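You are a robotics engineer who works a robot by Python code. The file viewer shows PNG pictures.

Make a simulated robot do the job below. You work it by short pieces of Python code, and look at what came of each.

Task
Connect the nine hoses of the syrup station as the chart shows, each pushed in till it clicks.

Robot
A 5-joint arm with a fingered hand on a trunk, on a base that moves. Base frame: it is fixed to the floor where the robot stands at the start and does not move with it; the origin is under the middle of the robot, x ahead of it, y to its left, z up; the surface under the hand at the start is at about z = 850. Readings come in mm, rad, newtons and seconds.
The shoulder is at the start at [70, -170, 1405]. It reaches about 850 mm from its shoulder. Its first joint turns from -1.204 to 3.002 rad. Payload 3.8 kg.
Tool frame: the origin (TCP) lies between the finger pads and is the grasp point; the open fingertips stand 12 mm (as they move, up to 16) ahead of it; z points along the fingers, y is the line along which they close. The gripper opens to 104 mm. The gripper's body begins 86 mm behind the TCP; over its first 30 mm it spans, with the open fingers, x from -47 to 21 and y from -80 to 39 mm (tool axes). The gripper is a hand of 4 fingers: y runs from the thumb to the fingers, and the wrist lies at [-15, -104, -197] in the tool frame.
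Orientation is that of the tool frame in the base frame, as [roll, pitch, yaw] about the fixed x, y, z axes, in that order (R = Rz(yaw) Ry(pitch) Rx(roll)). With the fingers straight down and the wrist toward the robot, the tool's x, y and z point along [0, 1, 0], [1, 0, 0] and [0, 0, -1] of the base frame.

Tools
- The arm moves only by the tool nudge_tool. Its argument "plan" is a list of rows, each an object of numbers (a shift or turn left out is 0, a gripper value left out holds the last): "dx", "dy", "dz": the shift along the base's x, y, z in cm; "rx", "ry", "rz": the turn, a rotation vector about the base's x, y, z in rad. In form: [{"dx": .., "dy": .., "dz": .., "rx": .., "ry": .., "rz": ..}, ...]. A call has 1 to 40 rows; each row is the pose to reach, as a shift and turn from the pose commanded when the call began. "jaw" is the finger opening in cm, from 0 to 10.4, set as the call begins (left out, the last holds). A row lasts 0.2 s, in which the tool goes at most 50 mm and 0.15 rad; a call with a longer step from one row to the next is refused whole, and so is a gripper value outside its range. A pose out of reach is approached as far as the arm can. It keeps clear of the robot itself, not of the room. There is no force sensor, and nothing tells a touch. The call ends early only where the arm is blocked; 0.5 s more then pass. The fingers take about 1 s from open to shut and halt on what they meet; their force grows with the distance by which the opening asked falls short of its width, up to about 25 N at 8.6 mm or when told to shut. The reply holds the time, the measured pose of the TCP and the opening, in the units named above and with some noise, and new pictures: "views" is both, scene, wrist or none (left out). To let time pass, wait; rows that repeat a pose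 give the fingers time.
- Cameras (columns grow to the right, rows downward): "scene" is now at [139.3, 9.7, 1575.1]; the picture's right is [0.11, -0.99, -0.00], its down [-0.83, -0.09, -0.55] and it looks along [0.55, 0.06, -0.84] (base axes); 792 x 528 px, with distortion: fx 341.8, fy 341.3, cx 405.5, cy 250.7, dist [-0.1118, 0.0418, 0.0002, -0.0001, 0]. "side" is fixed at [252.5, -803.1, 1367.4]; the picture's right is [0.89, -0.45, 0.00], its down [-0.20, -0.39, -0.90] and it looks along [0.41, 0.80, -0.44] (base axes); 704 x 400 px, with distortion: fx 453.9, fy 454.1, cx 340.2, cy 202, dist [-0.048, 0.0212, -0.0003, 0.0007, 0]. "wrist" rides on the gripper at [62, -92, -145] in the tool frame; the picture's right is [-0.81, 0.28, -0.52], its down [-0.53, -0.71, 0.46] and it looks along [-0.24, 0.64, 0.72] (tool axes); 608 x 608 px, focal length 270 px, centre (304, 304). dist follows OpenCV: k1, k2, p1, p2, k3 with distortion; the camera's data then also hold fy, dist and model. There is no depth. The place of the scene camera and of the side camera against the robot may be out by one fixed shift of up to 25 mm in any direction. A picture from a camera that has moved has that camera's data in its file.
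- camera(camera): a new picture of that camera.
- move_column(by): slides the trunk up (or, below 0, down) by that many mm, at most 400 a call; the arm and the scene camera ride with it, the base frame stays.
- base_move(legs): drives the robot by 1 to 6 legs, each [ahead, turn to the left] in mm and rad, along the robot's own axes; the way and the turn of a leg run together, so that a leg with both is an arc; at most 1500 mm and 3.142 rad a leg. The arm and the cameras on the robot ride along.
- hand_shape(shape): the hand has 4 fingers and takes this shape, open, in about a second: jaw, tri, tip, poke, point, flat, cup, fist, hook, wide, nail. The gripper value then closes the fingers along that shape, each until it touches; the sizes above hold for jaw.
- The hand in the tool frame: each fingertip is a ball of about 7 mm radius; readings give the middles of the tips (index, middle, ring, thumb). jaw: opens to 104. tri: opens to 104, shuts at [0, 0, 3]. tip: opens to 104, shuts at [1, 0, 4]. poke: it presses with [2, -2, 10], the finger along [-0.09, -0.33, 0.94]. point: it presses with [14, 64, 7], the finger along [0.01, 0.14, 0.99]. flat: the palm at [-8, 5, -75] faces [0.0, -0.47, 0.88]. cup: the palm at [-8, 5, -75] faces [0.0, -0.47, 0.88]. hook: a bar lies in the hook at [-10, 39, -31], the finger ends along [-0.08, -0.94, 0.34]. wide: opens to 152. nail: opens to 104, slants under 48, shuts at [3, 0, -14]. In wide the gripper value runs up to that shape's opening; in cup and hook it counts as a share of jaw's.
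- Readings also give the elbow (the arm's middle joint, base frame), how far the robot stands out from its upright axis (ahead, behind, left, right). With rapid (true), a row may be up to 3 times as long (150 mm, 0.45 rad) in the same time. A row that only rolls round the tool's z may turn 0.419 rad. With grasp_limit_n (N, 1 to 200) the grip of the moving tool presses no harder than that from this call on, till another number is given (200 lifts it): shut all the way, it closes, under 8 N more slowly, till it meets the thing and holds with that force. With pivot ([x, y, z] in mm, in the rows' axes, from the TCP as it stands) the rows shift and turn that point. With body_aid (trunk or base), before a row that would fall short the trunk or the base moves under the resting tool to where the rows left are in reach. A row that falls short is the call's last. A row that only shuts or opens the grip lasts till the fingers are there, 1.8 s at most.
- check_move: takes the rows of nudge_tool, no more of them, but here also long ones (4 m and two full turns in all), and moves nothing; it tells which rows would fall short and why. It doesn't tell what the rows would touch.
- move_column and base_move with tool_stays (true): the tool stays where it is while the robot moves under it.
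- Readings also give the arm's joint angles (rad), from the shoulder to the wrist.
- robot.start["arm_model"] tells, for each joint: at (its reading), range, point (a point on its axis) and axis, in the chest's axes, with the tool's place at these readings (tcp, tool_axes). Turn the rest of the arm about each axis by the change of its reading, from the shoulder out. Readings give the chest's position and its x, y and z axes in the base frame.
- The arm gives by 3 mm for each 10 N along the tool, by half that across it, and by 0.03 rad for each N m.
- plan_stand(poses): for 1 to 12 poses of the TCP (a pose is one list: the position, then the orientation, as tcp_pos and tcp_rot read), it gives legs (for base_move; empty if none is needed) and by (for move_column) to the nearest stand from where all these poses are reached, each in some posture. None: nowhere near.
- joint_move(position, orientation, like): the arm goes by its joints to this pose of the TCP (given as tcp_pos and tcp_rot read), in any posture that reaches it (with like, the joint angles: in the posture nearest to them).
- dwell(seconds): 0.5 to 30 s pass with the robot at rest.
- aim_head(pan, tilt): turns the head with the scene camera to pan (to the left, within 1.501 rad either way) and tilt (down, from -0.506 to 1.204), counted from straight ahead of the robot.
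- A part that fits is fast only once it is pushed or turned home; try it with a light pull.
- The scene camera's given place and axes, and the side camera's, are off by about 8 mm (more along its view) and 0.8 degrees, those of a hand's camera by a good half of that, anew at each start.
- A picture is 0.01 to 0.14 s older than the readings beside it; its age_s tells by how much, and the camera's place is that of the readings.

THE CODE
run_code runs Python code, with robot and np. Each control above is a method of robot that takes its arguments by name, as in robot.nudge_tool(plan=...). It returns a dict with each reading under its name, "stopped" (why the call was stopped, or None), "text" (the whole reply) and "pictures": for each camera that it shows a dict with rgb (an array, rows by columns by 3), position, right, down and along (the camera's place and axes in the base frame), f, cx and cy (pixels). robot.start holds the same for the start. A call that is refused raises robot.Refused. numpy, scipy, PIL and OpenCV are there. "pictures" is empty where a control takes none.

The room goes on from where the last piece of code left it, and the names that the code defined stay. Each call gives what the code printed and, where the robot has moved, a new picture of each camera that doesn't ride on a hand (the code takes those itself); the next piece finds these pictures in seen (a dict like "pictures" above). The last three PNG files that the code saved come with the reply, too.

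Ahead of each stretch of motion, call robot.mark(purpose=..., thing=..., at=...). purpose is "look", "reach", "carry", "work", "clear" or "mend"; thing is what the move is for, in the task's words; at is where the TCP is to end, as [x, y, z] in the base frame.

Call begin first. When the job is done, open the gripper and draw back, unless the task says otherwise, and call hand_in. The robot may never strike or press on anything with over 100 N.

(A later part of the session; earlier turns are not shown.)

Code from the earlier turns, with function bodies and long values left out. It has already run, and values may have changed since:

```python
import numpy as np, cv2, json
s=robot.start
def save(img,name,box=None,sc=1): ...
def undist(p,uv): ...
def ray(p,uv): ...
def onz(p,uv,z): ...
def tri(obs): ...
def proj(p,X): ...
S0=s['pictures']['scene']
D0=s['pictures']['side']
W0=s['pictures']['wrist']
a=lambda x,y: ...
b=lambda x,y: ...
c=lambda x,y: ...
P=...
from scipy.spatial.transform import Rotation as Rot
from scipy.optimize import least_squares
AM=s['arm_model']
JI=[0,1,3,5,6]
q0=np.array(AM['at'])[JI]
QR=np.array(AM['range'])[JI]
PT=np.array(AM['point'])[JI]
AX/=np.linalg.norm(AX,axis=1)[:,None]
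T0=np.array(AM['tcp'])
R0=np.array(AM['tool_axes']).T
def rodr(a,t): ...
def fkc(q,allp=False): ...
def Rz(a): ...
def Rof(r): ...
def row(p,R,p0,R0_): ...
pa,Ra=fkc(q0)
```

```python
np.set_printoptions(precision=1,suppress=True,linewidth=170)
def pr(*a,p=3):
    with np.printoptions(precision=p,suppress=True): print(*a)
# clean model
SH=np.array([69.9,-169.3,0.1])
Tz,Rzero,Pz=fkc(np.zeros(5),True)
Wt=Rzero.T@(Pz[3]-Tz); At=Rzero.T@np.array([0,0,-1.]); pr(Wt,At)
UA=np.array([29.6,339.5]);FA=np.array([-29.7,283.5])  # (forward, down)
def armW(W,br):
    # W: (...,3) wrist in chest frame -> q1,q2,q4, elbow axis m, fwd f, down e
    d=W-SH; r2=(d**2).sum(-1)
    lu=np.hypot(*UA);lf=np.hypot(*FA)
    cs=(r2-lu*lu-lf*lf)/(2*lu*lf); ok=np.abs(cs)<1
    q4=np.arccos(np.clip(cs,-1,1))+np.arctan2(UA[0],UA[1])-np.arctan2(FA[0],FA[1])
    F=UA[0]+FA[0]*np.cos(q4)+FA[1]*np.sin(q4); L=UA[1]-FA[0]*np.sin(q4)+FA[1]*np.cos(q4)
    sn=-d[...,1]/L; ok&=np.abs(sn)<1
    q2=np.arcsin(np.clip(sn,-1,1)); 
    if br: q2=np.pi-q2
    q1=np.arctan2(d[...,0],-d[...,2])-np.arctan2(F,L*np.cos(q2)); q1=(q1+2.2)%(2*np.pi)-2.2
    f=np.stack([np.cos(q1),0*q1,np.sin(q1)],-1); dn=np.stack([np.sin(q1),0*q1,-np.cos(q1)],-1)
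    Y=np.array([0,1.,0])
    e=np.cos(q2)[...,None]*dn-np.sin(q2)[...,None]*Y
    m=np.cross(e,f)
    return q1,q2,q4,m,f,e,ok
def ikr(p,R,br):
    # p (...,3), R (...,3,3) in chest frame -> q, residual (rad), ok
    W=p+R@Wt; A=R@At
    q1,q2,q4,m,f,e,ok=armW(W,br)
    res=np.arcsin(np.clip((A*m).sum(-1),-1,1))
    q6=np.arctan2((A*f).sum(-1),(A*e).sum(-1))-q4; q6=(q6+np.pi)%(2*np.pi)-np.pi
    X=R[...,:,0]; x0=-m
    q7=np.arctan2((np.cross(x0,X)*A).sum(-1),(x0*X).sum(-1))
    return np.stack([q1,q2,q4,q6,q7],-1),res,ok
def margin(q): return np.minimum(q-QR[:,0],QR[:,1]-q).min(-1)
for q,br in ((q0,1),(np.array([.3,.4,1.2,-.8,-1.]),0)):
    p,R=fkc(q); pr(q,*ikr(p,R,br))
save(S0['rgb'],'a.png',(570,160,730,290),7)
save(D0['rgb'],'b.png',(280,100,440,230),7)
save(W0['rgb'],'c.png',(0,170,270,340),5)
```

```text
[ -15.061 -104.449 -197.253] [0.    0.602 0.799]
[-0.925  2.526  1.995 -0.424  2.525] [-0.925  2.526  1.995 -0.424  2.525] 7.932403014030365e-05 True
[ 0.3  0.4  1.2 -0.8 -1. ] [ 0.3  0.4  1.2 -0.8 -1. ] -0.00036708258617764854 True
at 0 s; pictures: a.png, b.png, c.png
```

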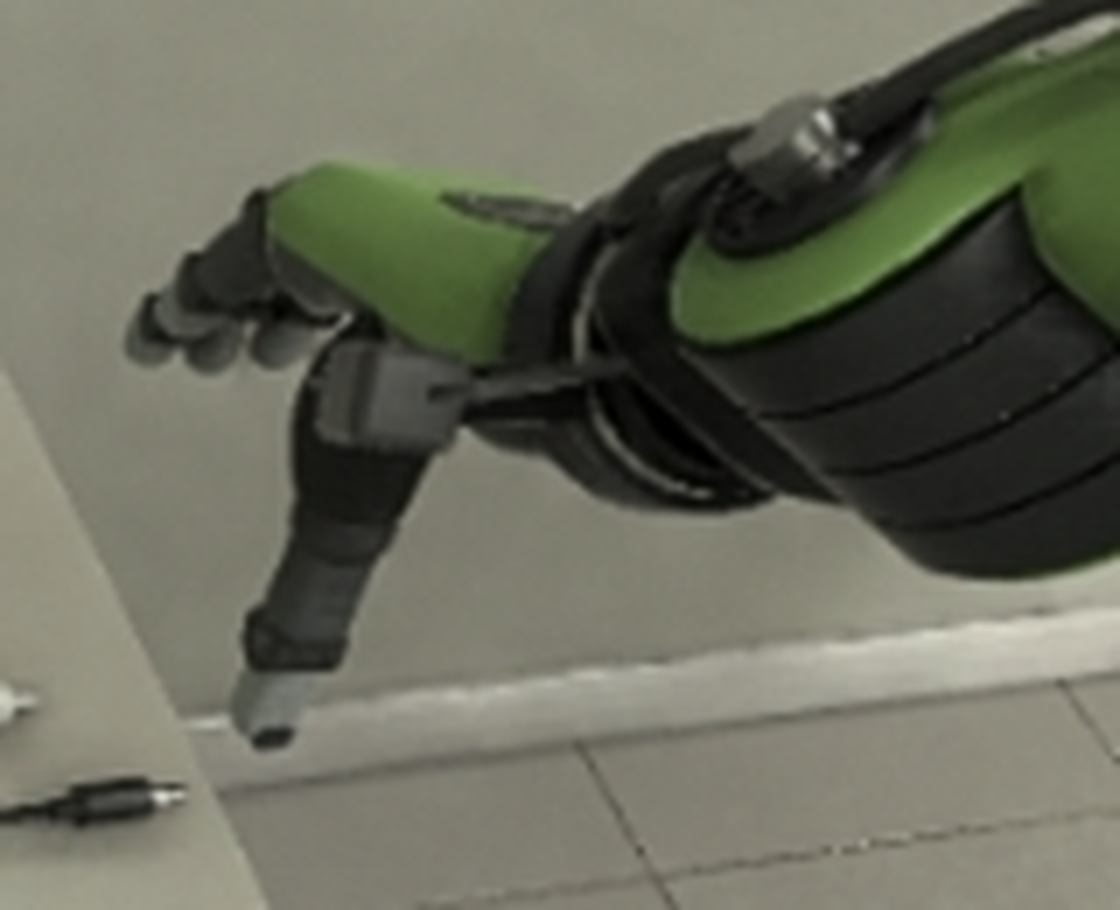

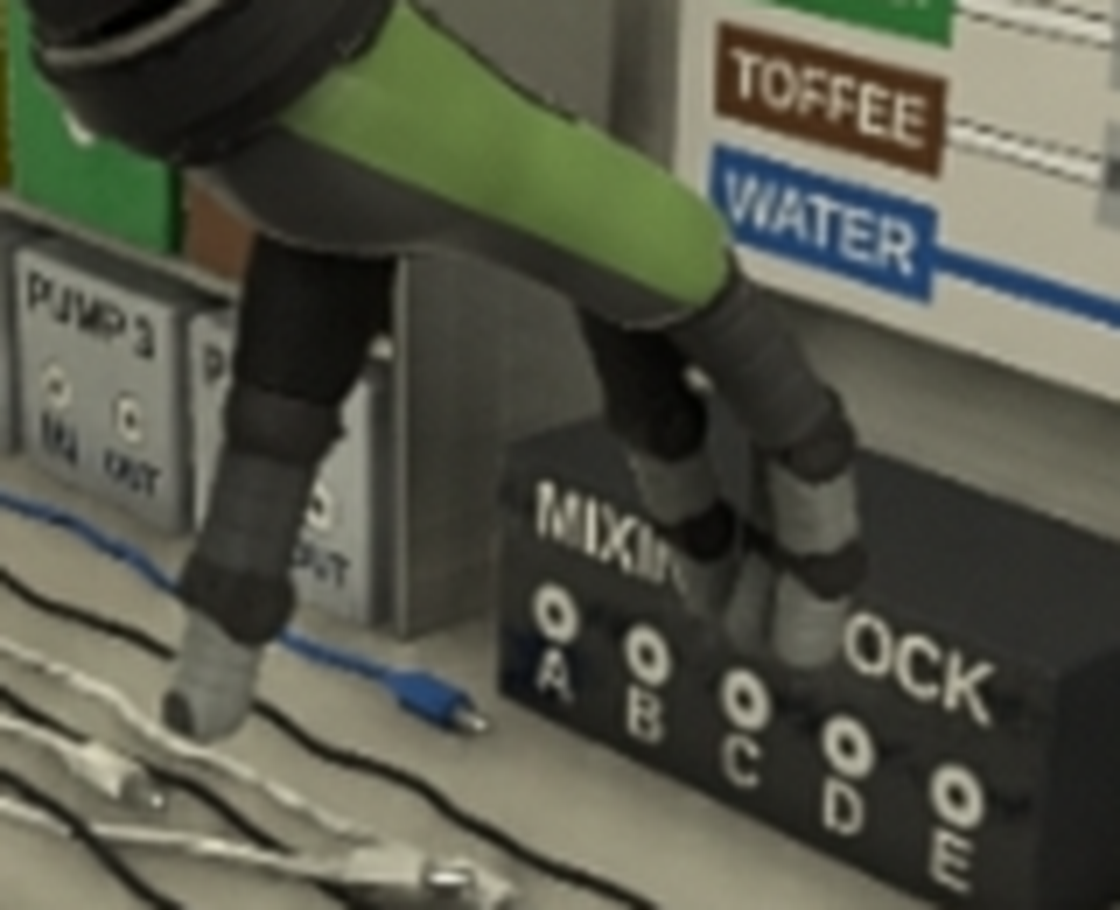

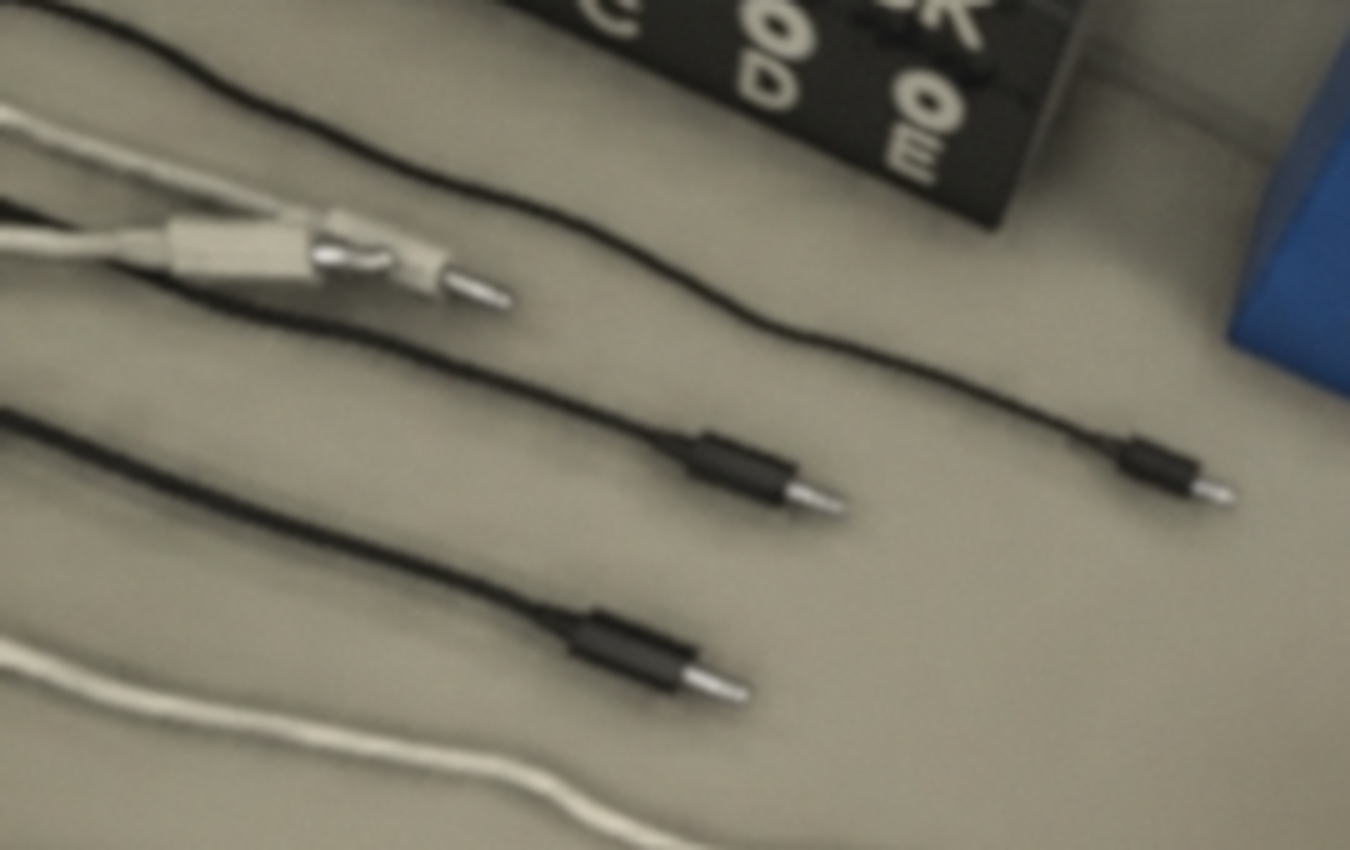

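```python
w=lambda x,y:(x/2-.5,y/2-.5)
s7=lambda x,y:(570+x/7-.5,160+y/7-.5)
d7=lambda x,y:(280+x/7-.5,100+y/7-.5)
w5=lambda x,y:(x/5-.5,170+y/5-.5)
O={k:{'S':v[0],'D':v[1]} for k,v in P.items()}
for k,v in dict(A=(92,241),B=(172,281),C=(245,317),D=(310,351),E=(372,381),W=(554,471),blk4R=(549,806)).items(): O[k]['W']=w(*v)
O['K1R']={'S':b(620,846),'D':c(903,781),'W':w5(1157,465)}
O['K2R']={'S':b(489,937),'D':c(722,747),'W':w5(740,469)}
O['K3R']={'S':b(510,1021),'D':c(651,778),'W':w5(632,651)}
O['W4R']={'S':b(825,1045),'D':c(823,949),'W':w(517,737)}
O['W4L']={'S':b(215,1115),'D':c(431,688)}
O['W3R']={'S':b(308,945),'D':c(616,674),'W':w5(240,249)}
O['W3L']={'S':a(848,1022),'D':c(270,558)}
O['W2R']={'S':b(117,997),'D':c(500,629)}
O['W2L']={'S':a(580,932),'D':c(268,497)}
O['W1L']={'S':a(872,833),'D':c(380,529)}
O['W1R']={'S':b(335,921),'W':w5(385,252)}
O['K1L']={'S':a(625,801),'D':c(345,484)}
O['K2L']={'S':a(395,928),'D':c(238,467)}
O['K3L']={'S':a(374,999),'D':c(203,477)}
O['haz']={'S':a(841,447)};O['tof']={'S':a(1094,421)};O['4in']={'S':a(1081,597)};O['4out']={'S':a(1179,587)}
Rt=Rof(s);ft=np.array(s['fingertips'])@Rt.T+np.array(s['tcp_pos'])
FT=[(0,'S',s7(150,340)),(1,'S',s7(212,348)),(2,'S',s7(280,343)),(3,'S',s7(265,712)),(0,'D',d7(708,595)),(1,'D',d7(752,625)),(2,'D',d7(805,640)),(3,'D',d7(207,705)),(0,'W',w(627,583)),(1,'W',w(662,607)),(3,'W',w(524,935))]
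def adj(p,dp,dr):
    q=dict(p);R=Rot.from_rotvec(dr).as_matrix()
    q['position']=p['position']+dp
    for k in('right','down','along'): q[k]=R@p[k]
    return q
names=[k for k in O if len(O[k])>1]
X0=np.array([tri([({'S':S0,'D':D0,'W':W0}[c_],uv) for c_,uv in O[k].items()])[0] for k in names])
flat=['blk4R','blk4L','blueL','blueR','K1R','K2R','K3R','W4R','W4L','W3L','W2R','W2L','W1L','K1L','K2L','K3L','W1R']
def cams(x): return {'S':adj(S0,x[0:3]+x[18:21],x[3:6]/1000),'D':adj(D0,x[6:9]+x[18:21],x[9:12]/1000),'W':adj(W0,x[12:15],x[15:18]/1000)}
def f(x):
    C=cams(x);X=x[22:].reshape(-1,3);r=[]
    for k,Xi in zip(names,X):
        for c_,uv in O[k].items(): r+=list((proj(C[c_],Xi)[0]-uv)/0.4)
        if k in flat: r.append((Xi[2]-x[21])/0.5)
    for i,c_,uv in FT: r+=list((proj(C[c_],ft[i])[0]-uv)/(1.2 if c_!='W' else 3))
    r+=list(x[:21]/np.array([5]*3+[9]*3+[5]*3+[9]*3+[3]*3+[5]*3+[13]*3))
    return np.array(r)
sol=least_squares(f,np.r_[np.zeros(21),860,X0.ravel()]);x=sol.x
print(x[:22],np.sqrt(np.mean(sol.fun**2)))
X=dict(zip(names,x[22:].reshape(-1,3)));C0=cams(x)
pp=np.array([X[k][:2] for k in ('1in','1out','2in','2out','3in','3out','A','B','C','D','E','W')]);u_,s_,vt=np.linalg.svd(pp-pp.mean(0));AL=np.arctan(-vt[0][0]/vt[0][1]);print(np.degrees(AL))
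for k in names: print(k,X[k],Rz(-AL)@X[k])
```

```text
[ -2.8   1.5   0.9   2.9  -3.    7.2   1.1  -2.3  -2.3  -5.8  -6.3  -1.9   9.6  -5.1  -5.5  -6.5  -3.9  -3.4 -10.9  -5.6  -9.1 860.5] 0.6205472313864527
14.267547574311099
car [ 623.7  583.7 1017.5] [ 748.3  411.9 1017.5]
van [ 654.4  468.7 1016.5] [ 749.8  293.  1016.5]
1in [620.  612.8 893.9] [751.9 441.1 893.9]
1out [632.7 561.5 894.7] [751.5 388.2 894.7]
2in [650.8 497.4 892.8] [753.3 321.7 892.8]
2out [662.6 445.1 895. ] [751.8 268.  895. ]
3in [678.5 378.6 895.2] [750.9 199.7 895.2]
3out [689.9 327.1 897.9] [749.3 147.  897.9]
A [754.2  84.1 895.4] [ 751.7 -104.4  895.4]
B [765.2  38.9 895.8] [ 751.1 -150.9  895.8]
C [777.1  -5.8 895.4] [ 751.7 -197.1  895.4]
D [788.2 -50.1 894.6] [ 751.6 -242.8  894.6]
E [799.1 -95.8 896. ] [ 750.9 -289.8  896. ]
W [ 842.2 -257.7  895.4] [ 752.7 -457.3  895.4]
tabFR [ 542.9 -436.9  847.1] [ 418.5 -557.2  847.1]
blk4R [ 573.8 -381.2  860.2] [ 462.2 -510.9  860.2]
blk4L [395.5 319.1 860.4] [461.9 211.8 860.4]
blueL [623.6 477.6 860.5] [722.  309.2 860.5]
blueR [718.  108.1 860.3] [722.5 -72.1 860.3]
K1R [ 751.9 -217.3  860.4] [ 675.2 -395.9  860.4]
K2R [ 664.9 -126.2  860.2] [ 613.2 -286.2  860.2]
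K3R [ 601.7 -139.8  860.2] [ 548.6 -283.8  860.2]
W4R [ 607.  -336.8  860.9] [ 505.3 -476.   860.9]
W4L [512.8  36.1 860.8] [505.8 -91.4 860.8]
W3R [641.3  -9.7 865.4] [ 619.2 -167.5  865.4]
W3L [462.8 324.7 860.7] [528.5 200.6 860.7]
W2R [592.7 104.8 860.4] [600.2 -44.5 860.4]
W2L [495.6 475.4 860.5] [597.5 338.6 860.5]
W1L [570.4 345.5 860.6] [638.  194.3 860.6]
W1R [665.6 -25.7 860.6] [ 638.7 -188.9  860.6]
K1L [575.4 482.3 860.3] [676.5 325.6 860.3]
K2L [486.6 573.6 860.5] [613.  436.  860.5]
K3L [447.3 565.7 860.3] [573.  438.  860.3]
at 0 s; pictures: none, as the robot has not moved
```

```python
RS=Rz(AL)  # station->base
toS=lambda v: np.array(v)@RS
toB=lambda v: np.array(v)@RS.T
for uv in [(262,440),(270,380),(355,447),(390,426),(440,432),(465,462),(505,368),(288,398),(610,268),(790,250)]:
    print(uv,toS(onz(C0['S'],uv,0)))
for uv in [(158,347),(608,291),(190,222),(553,180)]: print(uv,toS(onz(C0['S'],uv,850)))
def Rgrasp(pdir,th,roll,sg=1):
    # pdir: plug axis; sg=+1 nipple toward +x ; roll>0: turn about pdir (clockwise seen from behind)
    p=np.array(pdir,float);p/=np.linalg.norm(p)
    up=np.array([0,0,1.])-p[2]*p;up/=np.linalg.norm(up);rt=np.cross(p,up)
    roll=np.asarray(roll,float)[...,None]
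    w_=up*np.cos(roll)+rt*np.sin(roll)
    z=np.sin(th)*p-np.cos(th)*w_; x=sg*(np.cos(th)*p+np.sin(th)*w_); y=np.cross(z,x)
    return np.stack([x,y,z],-1)
dirv=lambda az,el=0: np.array([np.cos(az)*np.cos(el),np.sin(az)*np.cos(el),np.sin(el)])
rad=np.radians
import matplotlib
```

```text
(262, 440) [291.1 560.2   0. ]
(270, 380) [537.9 541.1   0. ]
(355, 447) [223.3 173.9   0. ]
(390, 426) [285.9  22.9   0. ]
(440, 432) [ 235.  -180.6    0. ]
(465, 462) [ 110.  -260.5    0. ]
(505, 368) [ 455.9 -522.     0. ]
(288, 398) [450.5 455.8   0. ]
(610, 268) [  890.  -1257.7     0. ]
(790, 250) [  856.9 -2415.      0. ]
(158, 347) [411.1 495.2 850. ]
(608, 291) [ 413.6 -554.5  850. ]
(190, 222) [768.7 498.3 850. ]
(553, 180) [ 787.7 -556.4  850. ]
Traceback (most recent call last):
  File "code8", line 18, in <module>
    import matplotlib
ModuleNotFoundError: No module named 'matplotlib'
at 0 s; pictures: none, as the robot has not moved
```

```python
def hsol(xy,R,z=859,hs=np.arange(1080,1488,3.),mg=0.08):
    out=[]
    p=np.stack([xy[0]+0*hs,xy[1]+0*hs,z-hs],1)
    for br in(0,1):
        q,res,ok=ikr(p,np.broadcast_to(R,(len(hs),3,3)),br)
        g=ok&(margin(q)>mg)
        for i in np.nonzero(g[:-1]&g[1:]&(res[:-1]*res[1:]<=0))[0]:
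            t=res[i]/(res[i]-res[i+1]); out.append((hs[i]+3*t,br,q[i]*(1-t)+q[i+1]*t))
    return out
def table(az,th,sg,roll=0):
    R=Rgrasp(dirv(rad(az)),rad(th),rad(roll),sg)
    ys=np.arange(200,-651,-50);L=[]
    for x_ in np.arange(750,149,-75):
        l=[hsol((x_,y_),R) for y_ in ys]
        if any(l): L.append('%4d '%x_+' '.join(('%4d%s'%(o[0][0],'u' if o[0][1] else ' ') if o else '   . ') for o in l))
    if L: print('az',az,'th',th,'sg',sg,'roll',roll);print('     '+' '.join('%4d '%y_ for y_ in ys));print('\n'.join(L))
for az in range(-180,180,30): table(az,32,1)
```

```text
az -180 th 32 sg 1 roll 0
      200   150   100    50     0   -50  -100  -150  -200  -250  -300  -350  -400  -450  -500  -550  -600  -650 
 375    .     .     .     .     .     .     .     .     .     .  1086u    .     .     .     .     .     .     . 
 300    .     .     .     .     .     .     .     .     .  1170u    .     .     .     .     .     .     .     . 
az -90 th 32 sg 1 roll 0
      200   150   100    50     0   -50  -100  -150  -200  -250  -300  -350  -400  -450  -500  -550  -600  -650 
 300    .     .     .     .     .     .     .     .     .     .     .     .     .     .     .     .     .  1342 
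az -60 th 32 sg 1 roll 0
      200   150   100    50     0   -50  -100  -150  -200  -250  -300  -350  -400  -450  -500  -550  -600  -650 
 375    .     .     .     .     .     .     .     .     .     .     .     .     .     .     .     .  1250  1273 
 300    .     .     .     .     .     .     .     .     .     .     .     .     .     .     .  1319  1354  1373 
 225    .     .     .     .     .     .     .     .     .     .     .     .     .     .     .     .  1408  1428 
az -30 th 32 sg 1 roll 0
      200   150   100    50     0   -50  -100  -150  -200  -250  -300  -350  -400  -450  -500  -550  -600  -650 
 450    .     .     .     .     .     .     .     .     .     .     .     .     .     .     .  1205  1254  1282 
 375    .     .     .     .     .     .     .     .     .     .     .     .     .     .  1239  1289  1325  1351 
 300    .     .     .     .     .     .     .     .     .     .     .     .     .     .  1284  1324  1356  1382 
 225    .     .     .     .     .     .     .     .     .     .     .     .     .     .     .     .     .  1383 
az 0 th 32 sg 1 roll 0
      200   150   100    50     0   -50  -100  -150  -200  -250  -300  -350  -400  -450  -500  -550  -600  -650 
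 600    .     .     .     .     .     .     .     .     .     .     .     .     .     .  1146  1231  1282  1295 
 525    .     .     .     .     .     .     .     .     .     .     .     .     .  1182  1256  1311  1358     . 
 450    .     .     .     .     .     .     .     .     .     .     .     .  1169  1242  1294  1339  1386  1442 
 375    .     .     .     .     .     .     .     .     .     .     .     .  1205  1254  1290  1325  1368  1434 
az 30 th 32 sg 1 roll 0
      200   150   100    50     0   -50  -100  -150  -200  -250  -300  -350  -400  -450  -500  -550  -600  -650 
 750    .     .     .     .     .     .     .     .     .     .     .  1108     .     .     .     .     .     . 
 675    .     .     .     .     .     .     .     .     .     .     .  1279     .     .     .     .     .     . 
 600    .     .     .     .     .     .     .     .     .     .  1183  1332     .     .     .     .     .     . 
 525    .     .     .     .     .     .     .     .     .     .  1232  1343  1466     .     .     .     .     . 
 450    .     .     .     .     .     .     .     .     .     .  1237  1314  1402  1218u 1233u    .     .  1206u
 375    .     .     .     .     .     .     .     .     .     .     .     .     .     .  1370  1336  1312  1282 
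 300    .     .     .     .     .     .     .     .     .     .     .     .     .     .     .  1464  1407  1359 
 225    .     .     .     .     .     .     .     .     .     .     .     .     .     .     .     .  1469  1415 
 150    .     .     .     .     .     .     .     .     .     .     .     .     .     .     .     .     .  1438 
az 60 th 32 sg 1 roll 0
      200   150   100    50     0   -50  -100  -150  -200  -250  -300  -350  -400  -450  -500  -550  -600  -650 
 600    .     .     .     .     .     .  1164     .     .     .     .     .     .     .     .     .     .     . 
 525    .     .     .     .     .     .  1217     .     .     .     .  1127u 1142u 1147u 1138u 1114u    .     . 
 450    .     .     .     .     .     .  1224     .     .  1120u 1164u 1200u    .     .     .     .  1175u 1113u
 375    .     .     .     .     .     .     .     .     .     .  1247  1286  1304  1309  1303  1285  1253  1204 
 300    .     .     .     .     .     .     .     .     .  1319  1356  1373  1380  1377  1365  1344  1311  1264 
 225    .     .     .     .     .     .     .     .  1380  1416  1433  1439  1437  1428  1411  1386  1351  1302 
 150    .     .     .     .     .     .     .     .  1437  1468  1479  1480  1474  1461  1440  1412  1373  1319 
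az 90 th 32 sg 1 roll 0
      200   150   100    50     0   -50  -100  -150  -200  -250  -300  -350  -400  -450  -500  -550  -600  -650 
 450    .     .     .     .     .     .     .     .     .  1127u 1161u 1179u 1183u 1173u 1145u 1091u    .     . 
 375    .     .     .     .     .     .     .     .  1160u    .     .     .     .     .     .  1195u 1128u    . 
 300    .     .     .     .     .     .     .     .  1227  1272  1298  1312  1315  1307  1289  1256     .  1102u
 225    .     .     .     .     .     .     .     .     .     .  1341  1352  1353  1345  1327  1296  1248  1163 
 150    .     .     .     .     .     .     .     .     .     .     .     .     .     .  1349  1318  1270  1185 
az 120 th 32 sg 1 roll 0
      200   150   100    50     0   -50  -100  -150  -200  -250  -300  -350  -400  -450  -500  -550  -600  -650 
 450    .     .     .     .     .     .     .     .     .     .     .  1083u    .     .     .     .     .     . 
 375    .     .     .     .     .     .     .     .  1128u 1171u 1193u 1200u 1194u 1174u 1133u    .     .     . 
 300    .     .     .     .     .     .     .     .  1209u 1241u 1259u    .  1261u    .  1216u 1164u    .     . 
az 150 th 32 sg 1 roll 0
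      200   150   100    50     0   -50  -100  -150  -200  -250  -300  -350  -400  -450  -500  -550  -600  -650 
 375    .     .     .     .     .     .     .     .     .     .  1120u 1137u 1132u 1106u    .     .     .     . 
 300    .     .     .     .     .     .     .     .  1155u 1199u    .     .     .     .     .     .     .     . 
 225    .     .     .     .     .     .     .  1172u    .     .     .     .     .     .     .     .     .     .
at 0 s; pictures: none, as the robot has not moved
```

```python
for az in range(-180,30,20): table(az,40,-1)
def rollsol(pc,pdir,th,sg,mg=0.06,rs=rad(np.arange(-120,121,2.))):
    R=Rgrasp(pdir,th,rs,sg);out=[]
    for br in(0,1):
        q,res,ok=ikr(np.broadcast_to(pc,(len(rs),3)),R,br);g=ok&(margin(q)>mg)
        for i in np.nonzero(g[:-1]&g[1:]&(res[:-1]*res[1:]<=0))[0]:
            t=res[i]/(res[i]-res[i+1]); out.append((rs[i]*(1-t)+rs[i+1]*t,br,q[i]*(1-t)+q[i+1]*t))
    return out
ys=np.arange(200,-651,-50)
for sg,th in((1,32),(-1,40)):
  for az in (-40,-20,0,20,40):
    print('INSERT sg',sg,'az',az,'h 1330');print('     '+' '.join('%4d '%y_ for y_ in ys))
    for x_ in (700,600,500,400):
        l=[[o for o in rollsol(np.array([x_,y_,895-1330]),dirv(rad(az)),rad(th),sg) if o[1]==0] for y_ in ys]
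        print('%4d '%x_+' '.join(('%4d '%np.degrees(min(o,key=lambda a:abs(a[0]))[0]) if o else '   . ') for o in l))
```

```text
.     .     .     .     .     .     .  1366  1412  1435  1444  1444  1436  1419  1393  1356 
 150    .     .     .     .     .     .     .     .     .  1410  1453  1472  1479  1475  1464  1444  1414  1374 
az -20 th 40 sg -1 roll 0
      200   150   100    50     0   -50  -100  -150  -200  -250  -300  -350  -400  -450  -500  -550  -600  -650 
 525    .     .     .     .     .     .     .     .     .     .     .  1092u 1116u 1123u 1112u    .     .     . 
 450    .     .     .     .     .     .     .     .     .  1099u 1161u    .  1221u    .  1221u    .  1159u    . 
 375    .     .     .     .     .     .     .     .     .     .  1244  1277  1294  1299  1293  1274  1242  1188 
 300    .     .     .     .     .     .     .     .     .  1263  1309  1335  1348  1351  1343  1326  1295  1247 
 225    .     .     .     .     .     .     .     .     .     .     .  1374  1385  1386  1377  1359  1329  1282 
 150    .     .     .     .     .     .     .     .     .     .     .     .     .  1406  1397  1377  1345  1296 
az 0 th 40 sg -1 roll 0
      200   150   100    50     0   -50  -100  -150  -200  -250  -300  -350  -400  -450  -500  -550  -600  -650 
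 450    .     .     .     .     .     .     .     .     .  1121u 1166u 1189u 1197u 1191u 1169u 1125u    .     . 
 375    .     .     .     .     .     .     .     .     .     .     .     .     .  1266     .     .  1164u    . 
 300    .     .     .     .     .     .     .     .     .  1267  1297  1313  1319  1314  1299  1272  1229     . 
 225    .     .     .     .     .     .     .     .     .     .     .     .     .     .     .  1305  1264  1195 
az 20 th 40 sg -1 roll 0
      200   150   100    50     0   -50  -100  -150  -200  -250  -300  -350  -400  -450  -500  -550  -600  -650 
 450    .     .     .     .     .     .     .     .     .  1093u 1134u 1150u 1149u 1129u 1082u    .     .     . 
 375    .     .     .     .     .     .     .     .  1158u 1203u 1228u 1239u 1238u 1224u 1197u 1146u    .     . 
 300    .     .     .     .     .     .     .     .  1226u    .     .     .     .     .     .     .  1151u    . 
INSERT sg 1 az -40 h 1330
      200   150   100    50     0   -50  -100  -150  -200  -250  -300  -350  -400  -450  -500  -550  -600  -650 
 700    .     .     .    94    88    81    74    67    60    54    49    44    41    39     .     .     .     . 
 600    .     .     .     .     .    82    75    67    59    52    45    39    34    30    26    24    24     . 
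 500    .     .     .     .     .    82    75    67    59    50    41    34    27    22    17    14    11    10 
 400    .     .     .     .     .     .    74    67    58    48    39    29    21    15     9     4     1    -1 
INSERT sg 1 az -20 h 1330
      200   150   100    50     0   -50  -100  -150  -200  -250  -300  -350  -400  -450  -500  -550  -600  -650 
 700    .     .     .    71    66    61    56    51    46    42    38    34    31    29     .     .     .     . 
 600    .     .     .     .    69    64    57    51    45    40    34    29    25    21    17    15    13     . 
 500    .     .     .     .     .    65    58    51    44    38    31    25    19    14    10     6     3     1 
 400    .     .     .     .     .     .    59    51    44    36    29    21    15     9     4     0    -3    -6 
INSERT sg 1 az 0 h 1330
      200   150   100    50     0   -50  -100  -150  -200  -250  -300  -350  -400  -450  -500  -550  -600  -650 
 700    .     .    61    57    53    49    45    40    36    32    28    24    20    17     .     .     .     . 
 600    .     .     .    61    56    51    46    40    35    29    24    19    14    10     6     3     0     0 
 500    .     .     .     .    59    53    46    40    34    27    21    15    10     5     1    -2    -5    -7 
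 400    .     .     .     .     .    54    47    40    33    26    19    13     8     3     0    -3    -6    -8 
INSERT sg 1 az 20 h 1330
      200   150   100    50     0   -50  -100  -150  -200  -250  -300  -350  -400  -450  -500  -550  -600  -650 
 700    .     .    49    46    43    39    34    30    25    20    15    10     6     1    -2     .     .     . 
 600    .     .     .    51    46    41    35    29    23    18    12     6     1    -3    -7   -11   -14   -18 
 500    .     .     .     .    49    43    36    29    22    16     9     4     0    -4    -7   -10   -13   -16 
 400    .     .     .     .     .    44    36    29    22    15    10     5     2     0     0    -1    -3    -7 
INSERT sg 1 az 40 h 1330
      200   150   100    50     0   -50  -100  -150  -200  -250  -300  -350  -400  -450  -500  -550  -600  -650 
 700    .     .     .    36    32    27    22    16     9     2    -4   -10   -16   -22   -30     .     .     . 
 600    .     .     .    41    36    30    23    15     8     0    -6   -11   -16   -20   -24   -29   -36     . 
 500    .     .     .     .    39    32    23    15     7     0    -5    -9   -12   -14   -17   -19   -23   -30 
 400    .     .     .     .    42    33    24    15     7     2     0    -1    -1     0     2     0    -5   -12 
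INSERT sg -1 az -40 h 1330
      200   150   100    50     0   -50  -100  -150  -200  -250  -300  -350  -400  -450  -500  -550  -600  -650 
 700    .     .     .     .    13     6     0    -7   -14   -21   -27   -31   -35     .     .     .     .     . 
 600    .     .     .     .     .     7     0    -7   -14   -22   -29   -36   -41   -46   -50   -52     .     . 
 500    .     .     .     .     .     .     0    -6   -15   -23   -32   -39   -46   -52   -57   -61   -64   -66 
 400    .     .     .     .     .     .     .    -7   -14   -24    28    14     5     0    -4     8   -73   -76 
INSERT sg -1 az -20 h 1330
      200   150   100    50     0   -50  -100  -150  -200  -250  -300  -350  -400  -450  -500  -550  -600  -650 
 700    .     .     .    -5   -11   -16   -21   -26   -31   -36   -40   -44   -48     .     .     .     .     . 
 600    .     .     .     .     .   -13   -19   -25   -31   -37   -42   -48   -53   -57   -61   -64   -67     . 
 500    .     .     .     .     .     .   -17   -24   -31   -38   -44   -50   -56   -62   -67   -71   -75   -77 
 400    .     .     .     .     .     .   -17   -24   -31   -38   -45   -52   -59   -65   -71   -75   -79   -83 
INSERT sg -1 az 0 h 1330
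      200   150   100    50     0   -50  -100  -150  -200  -250  -300  -350  -400  -450  -500  -550  -600  -650 
 700    .     .     .   -22   -26   -30   -34   -39   -43   -48   -52   -57   -61   -65   -67     .     .     . 
 600    .     .     .     .     .   -27   -32   -38   -43   -49   -54   -60   -65   -69   -74   -78   -81   -84 
 500    .     .     .     .     .     .   -30   -37   -43   -49   -56   -62   -67   -73   -77   -81   -85   -88 
 400    .     .     .     .     .     .   -29   -36   -43   -50   -56   -63   -68   -73   -77   -81   -84   -87 
INSERT sg -1 az 20 h 1330
      200   150   100    50     0   -50  -100  -150  -200  -250  -300  -350  -400  -450  -500  -550  -600  -650 
 700    .     .     .   -34   -38   -42   -46   -51   -56   -62   -67   -72   -77   -82   -87     .     .     . 
 600    .     .     .     .   -33   -38   -44   -50   -56   -62   -69   -75   -80   -85   -90   -94   -98     . 
 500    .     .     .     .     .   -35   -42   -49   -56   -63   -70   -75   -80   -85   -89   -92   -95   -99 
 400    .     .     .     .     .     .   -41   -49   -56   -63   -69   -74   -77   -80   -81   -83   -85   -88 
INSERT sg -1 az 40 h 1330
      200   150   100    50     0   -50  -100  -150  -200  -250  -300  -350  -400  -450  -500  -550  -600  -650 
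 700    .     .     .   -46   -50   -55   -61   -68   -75   -83     .     .     .     .     .     .     .     . 
 600    .     .     .     .   -45   -51   -59   -67   -75   -83   -90   -96  -101  -106  -111     .     .     . 
 500    .     .     .     .     .   -48   -57   -66   -75   -83   -89   -93   -96   -98  -101  -105  -110     . 
 400    .     .     .     .     .     .     .     .   -75   -80   -83   -85   -85   -84   -82   -83   -88   -97
at 0 s; pictures: none, as the robot has not moved
```

```python
for az in (-160,-140,-120,-100,-80,-70,-60,-50,-40): table(az,40,-1)
```

```text
az -160 th 40 sg -1 roll 0
      200   150   100    50     0   -50  -100  -150  -200  -250  -300  -350  -400  -450  -500  -550  -600  -650 
 300    .     .     .     .     .     .     .     .     .     .     .     .     .     .     .     .  1276  1291 
 225    .     .     .     .     .     .     .     .     .     .     .     .     .     .     .  1327  1355  1370 
 150    .     .     .     .     .     .     .     .     .     .     .     .     .     .  1333  1370  1397  1413 
az -140 th 40 sg -1 roll 0
      200   150   100    50     0   -50  -100  -150  -200  -250  -300  -350  -400  -450  -500  -550  -600  -650 
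 375    .     .     .     .     .     .     .     .     .     .     .     .     .     .     .     .  1214  1243 
 300    .     .     .     .     .     .     .     .     .     .     .     .     .     .     .  1266  1300  1322 
 225    .     .     .     .     .     .     .     .     .     .     .     .     .     .  1270  1310  1339  1360 
 150    .     .     .     .     .     .     .     .     .     .     .     .     .     .  1289  1324  1349  1369 
az -120 th 40 sg -1 roll 0
      200   150   100    50     0   -50  -100  -150  -200  -250  -300  -350  -400  -450  -500  -550  -600  -650 
 450    .     .     .     .     .     .     .     .     .     .     .     .     .     .     .  1150  1208  1244 
 375    .     .     .     .     .     .     .     .     .     .     .     .     .     .  1191  1243  1280  1307 
 300    .     .     .     .     .     .     .     .     .     .     .     .     .  1185  1240  1277  1305  1328 
 225    .     .     .     .     .     .     .     .     .     .     .     .     .     .  1257     .     .     . 
az -100 th 40 sg -1 roll 0
      200   150   100    50     0   -50  -100  -150  -200  -250  -300  -350  -400  -450  -500  -550  -600  -650 
 600    .     .     .     .     .     .     .     .     .     .     .     .     .     .     .     .  1175  1227 
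 525    .     .     .     .     .     .     .     .     .     .     .     .     .     .  1152  1228  1284  1331 
 450    .     .     .     .     .     .     .     .     .     .     .     .     .  1157  1226  1276  1320  1368 
 375    .     .     .     .     .     .     .     .     .     .     .     .     .  1201  1244  1277  1309  1353 
az -80 th 40 sg -1 roll 0
      200   150   100    50     0   -50  -100  -150  -200  -250  -300  -350  -400  -450  -500  -550  -600  -650 
 675    .     .     .     .     .     .     .     .     .     .     .     .     .  1176  1308     .     .     . 
 600    .     .     .     .     .     .     .     .     .     .     .     .  1140  1271  1375     .     .     . 
 525    .     .     .     .     .     .     .     .     .     .     .     .  1213  1301  1387  1190u 1172u 1151u
 450    .     .     .     .     .     .     .     .     .     .     .  1145  1230  1290  1352  1478  1208u 1202u
 375    .     .     .     .     .     .     .     .     .     .     .     .  1200     .     .     .  1370  1301 
 300    .     .     .     .     .     .     .     .     .     .     .     .     .     .     .     .     .  1459 
az -70 th 40 sg -1 roll 0
      200   150   100    50     0   -50  -100  -150  -200  -250  -300  -350  -400  -450  -500  -550  -600  -650 
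 750    .     .     .     .     .     .     .     .     .     .     .     .  1233     .     .     .     .     . 
 675    .     .     .     .     .     .     .     .     .     .     .  1128  1343     .     .     .     .     . 
 600    .     .     .     .     .     .     .     .     .     .     .  1227  1379     .  1136u 1112u 1085u    . 
 525    .     .     .     .     .     .     .     .     .     .  1082  1257  1372  1162u 1157u 1154u 1145u 1126u
 450    .     .     .     .     .     .     .     .     .     .  1145  1249  1324  1434     .     .     .     . 
 375    .     .     .     .     .     .     .     .     .     .     .     .     .     .     .  1380  1337  1307 
 300    .     .     .     .     .     .     .     .     .     .     .     .     .     .     .     .  1461  1407 
 225    .     .     .     .     .     .     .     .     .     .     .     .     .     .     .     .     .  1466 
az -60 th 40 sg -1 roll 0
      200   150   100    50     0   -50  -100  -150  -200  -250  -300  -350  -400  -450  -500  -550  -600  -650 
 750    .     .     .     .     .     .     .     .     .     .  1296     .     .     .     .     .     .     . 
 675    .     .     .     .     .     .     .     .     .     .  1371     .     .     .     .     .     .     . 
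 600    .     .     .     .     .     .     .     .     .     .  1389     .  1100u 1089u 1080u    .     .     . 
 525    .     .     .     .     .     .     .     .     .  1127  1371  1123u 1125u 1135u 1143u 1145u 1135u 1109u
 450    .     .     .     .     .     .     .     .     .     .  1318  1131u 1163u    .  1225  1234     .     . 
 375    .     .     .     .     .     .     .     .     .     .     .     .  1450  1377  1360  1346  1327  1299 
 300    .     .     .     .     .     .     .     .     .     .     .     .     .     .  1481  1446  1412  1375 
 225    .     .     .     .     .     .     .     .     .     .     .     .     .     .     .     .  1467  1426 
 150    .     .     .     .     .     .     .     .     .     .     .     .     .     .     .     .     .  1450 
az -50 th 40 sg -1 roll 0
      200   150   100    50     0   -50  -100  -150  -200  -250  -300  -350  -400  -450  -500  -550  -600  -650 
 525    .     .     .     .     .     .     .     .     .     .     .  1091u 1114u 1133u 1144u 1142u 1125u 1086u
 450    .     .     .     .     .     .     .     .     .     .     .  1143u    .     .  1239  1240  1227     . 
 375    .     .     .     .     .     .     .     .     .     .     .  1273  1318  1336  1339  1331  1313  1283 
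 300    .     .     .     .     .     .     .  1392     .  1447  1441  1440  1438  1433  1422  1405  1381  1347 
 225    .     .     .     .     .     .     .     .     .     .     .     .     .     .  1478  1456  1427  1390 
 150    .     .     .     .     .     .     .     .     .     .     .     .     .     .     .  1484  1452  1412 
az -40 th 40 sg -1 roll 0
      200   150   100    50     0   -50  -100  -150  -200  -250  -300  -350  -400  -450  -500  -550  -600  -650 
 750    .     .     .     .     .     .  1179     .     .     .     .     .     .     .     .     .     .     . 
 675    .     .     .     .     .     .  1281     .     .     .     .     .     .     .     .     .     .     . 
 600    .     .     .     .     .     .  1315     .     .     .     .     .     .     .     .     .     .     . 
 525    .     .     .     .     .     .  1312     .     .     .     .  1087u 1117u 1137u 1143u 1133u 1105u    . 
 450    .     .     .     .     .  1453  1276     .     .     .  1115u 1171u    .  1235  1242     .  1215     . 
 375    .     .     .     .     .     .     .     .     .     .  1209  1275  1308  1323  1325  1316  1295  1260 
 300    .     .     .     .     .     .     .     .     .     .  1338  1372  1389  1394  1390  1376  1353  1318 
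 225    .     .     .     .     .     .     .     .     .  1366  1412  1435  1444  1444  1436  1419  1393  1356 
 150    .     .     .     .     .     .     .     .     .  1410  1453  1472  1479  1475  1464  1444  1414  1374
at 0 s; pictures: none, as the robot has not moved
```

```python
robot.mark(purpose='reach',thing='first hose plug',at=[518,-300,1091])
r=robot.hand_shape(shape='tip');print(r['text'])
S1=robot.camera(camera='scene')['pictures']['scene'];D1=robot.camera(camera='side')['pictures']['side'];rw=robot.camera(camera='wrist');W1=rw['pictures']['wrist'];print(rw['text'])
save(S1['rgb'],'a.png',(570,160,730,290),6)
save(D1['rgb'],'b.png',(280,100,440,230),6)
save(W1['rgb'],'c.png',(200,180,520,520),3)
```

```text
time_s: 0.9
tcp_pos: [517.6, -299.8, 1090.7]
tcp_rot: [3.141, -0.001, 1.57]
finger_gap: 103.3
shape: tip
fingertips: [[-0.6, 57.3, 2.7], [-9.7, -4.0, -42.0], [-25.3, -7.2, -50.2], [-0.2, -59.0, 2.3]]
joint angles: [-0.925, 2.525, 0.0, 1.995, 0.0, -0.424, 2.525]
elbow: [310.4, -364.7, 1548.5]
trunk travel left (down, up): [-857.0, 83.0]
robot x, y, heading: [0.1, -0.3, -0.003]
stands out: [585.0, 272.0, 309.0, 439.0]
chest position: [-0.4, 0.7, 1403.8]
chest axes: [[1.0, 0.0, 0.0], [0.0, 1.0, 0.0002], [0.0, -0.0002, 1.0]]
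head pan, tilt: [0.112, 0.99]
taken
at 1 s; pictures: scene, side, a.png, b.png, c.png
```

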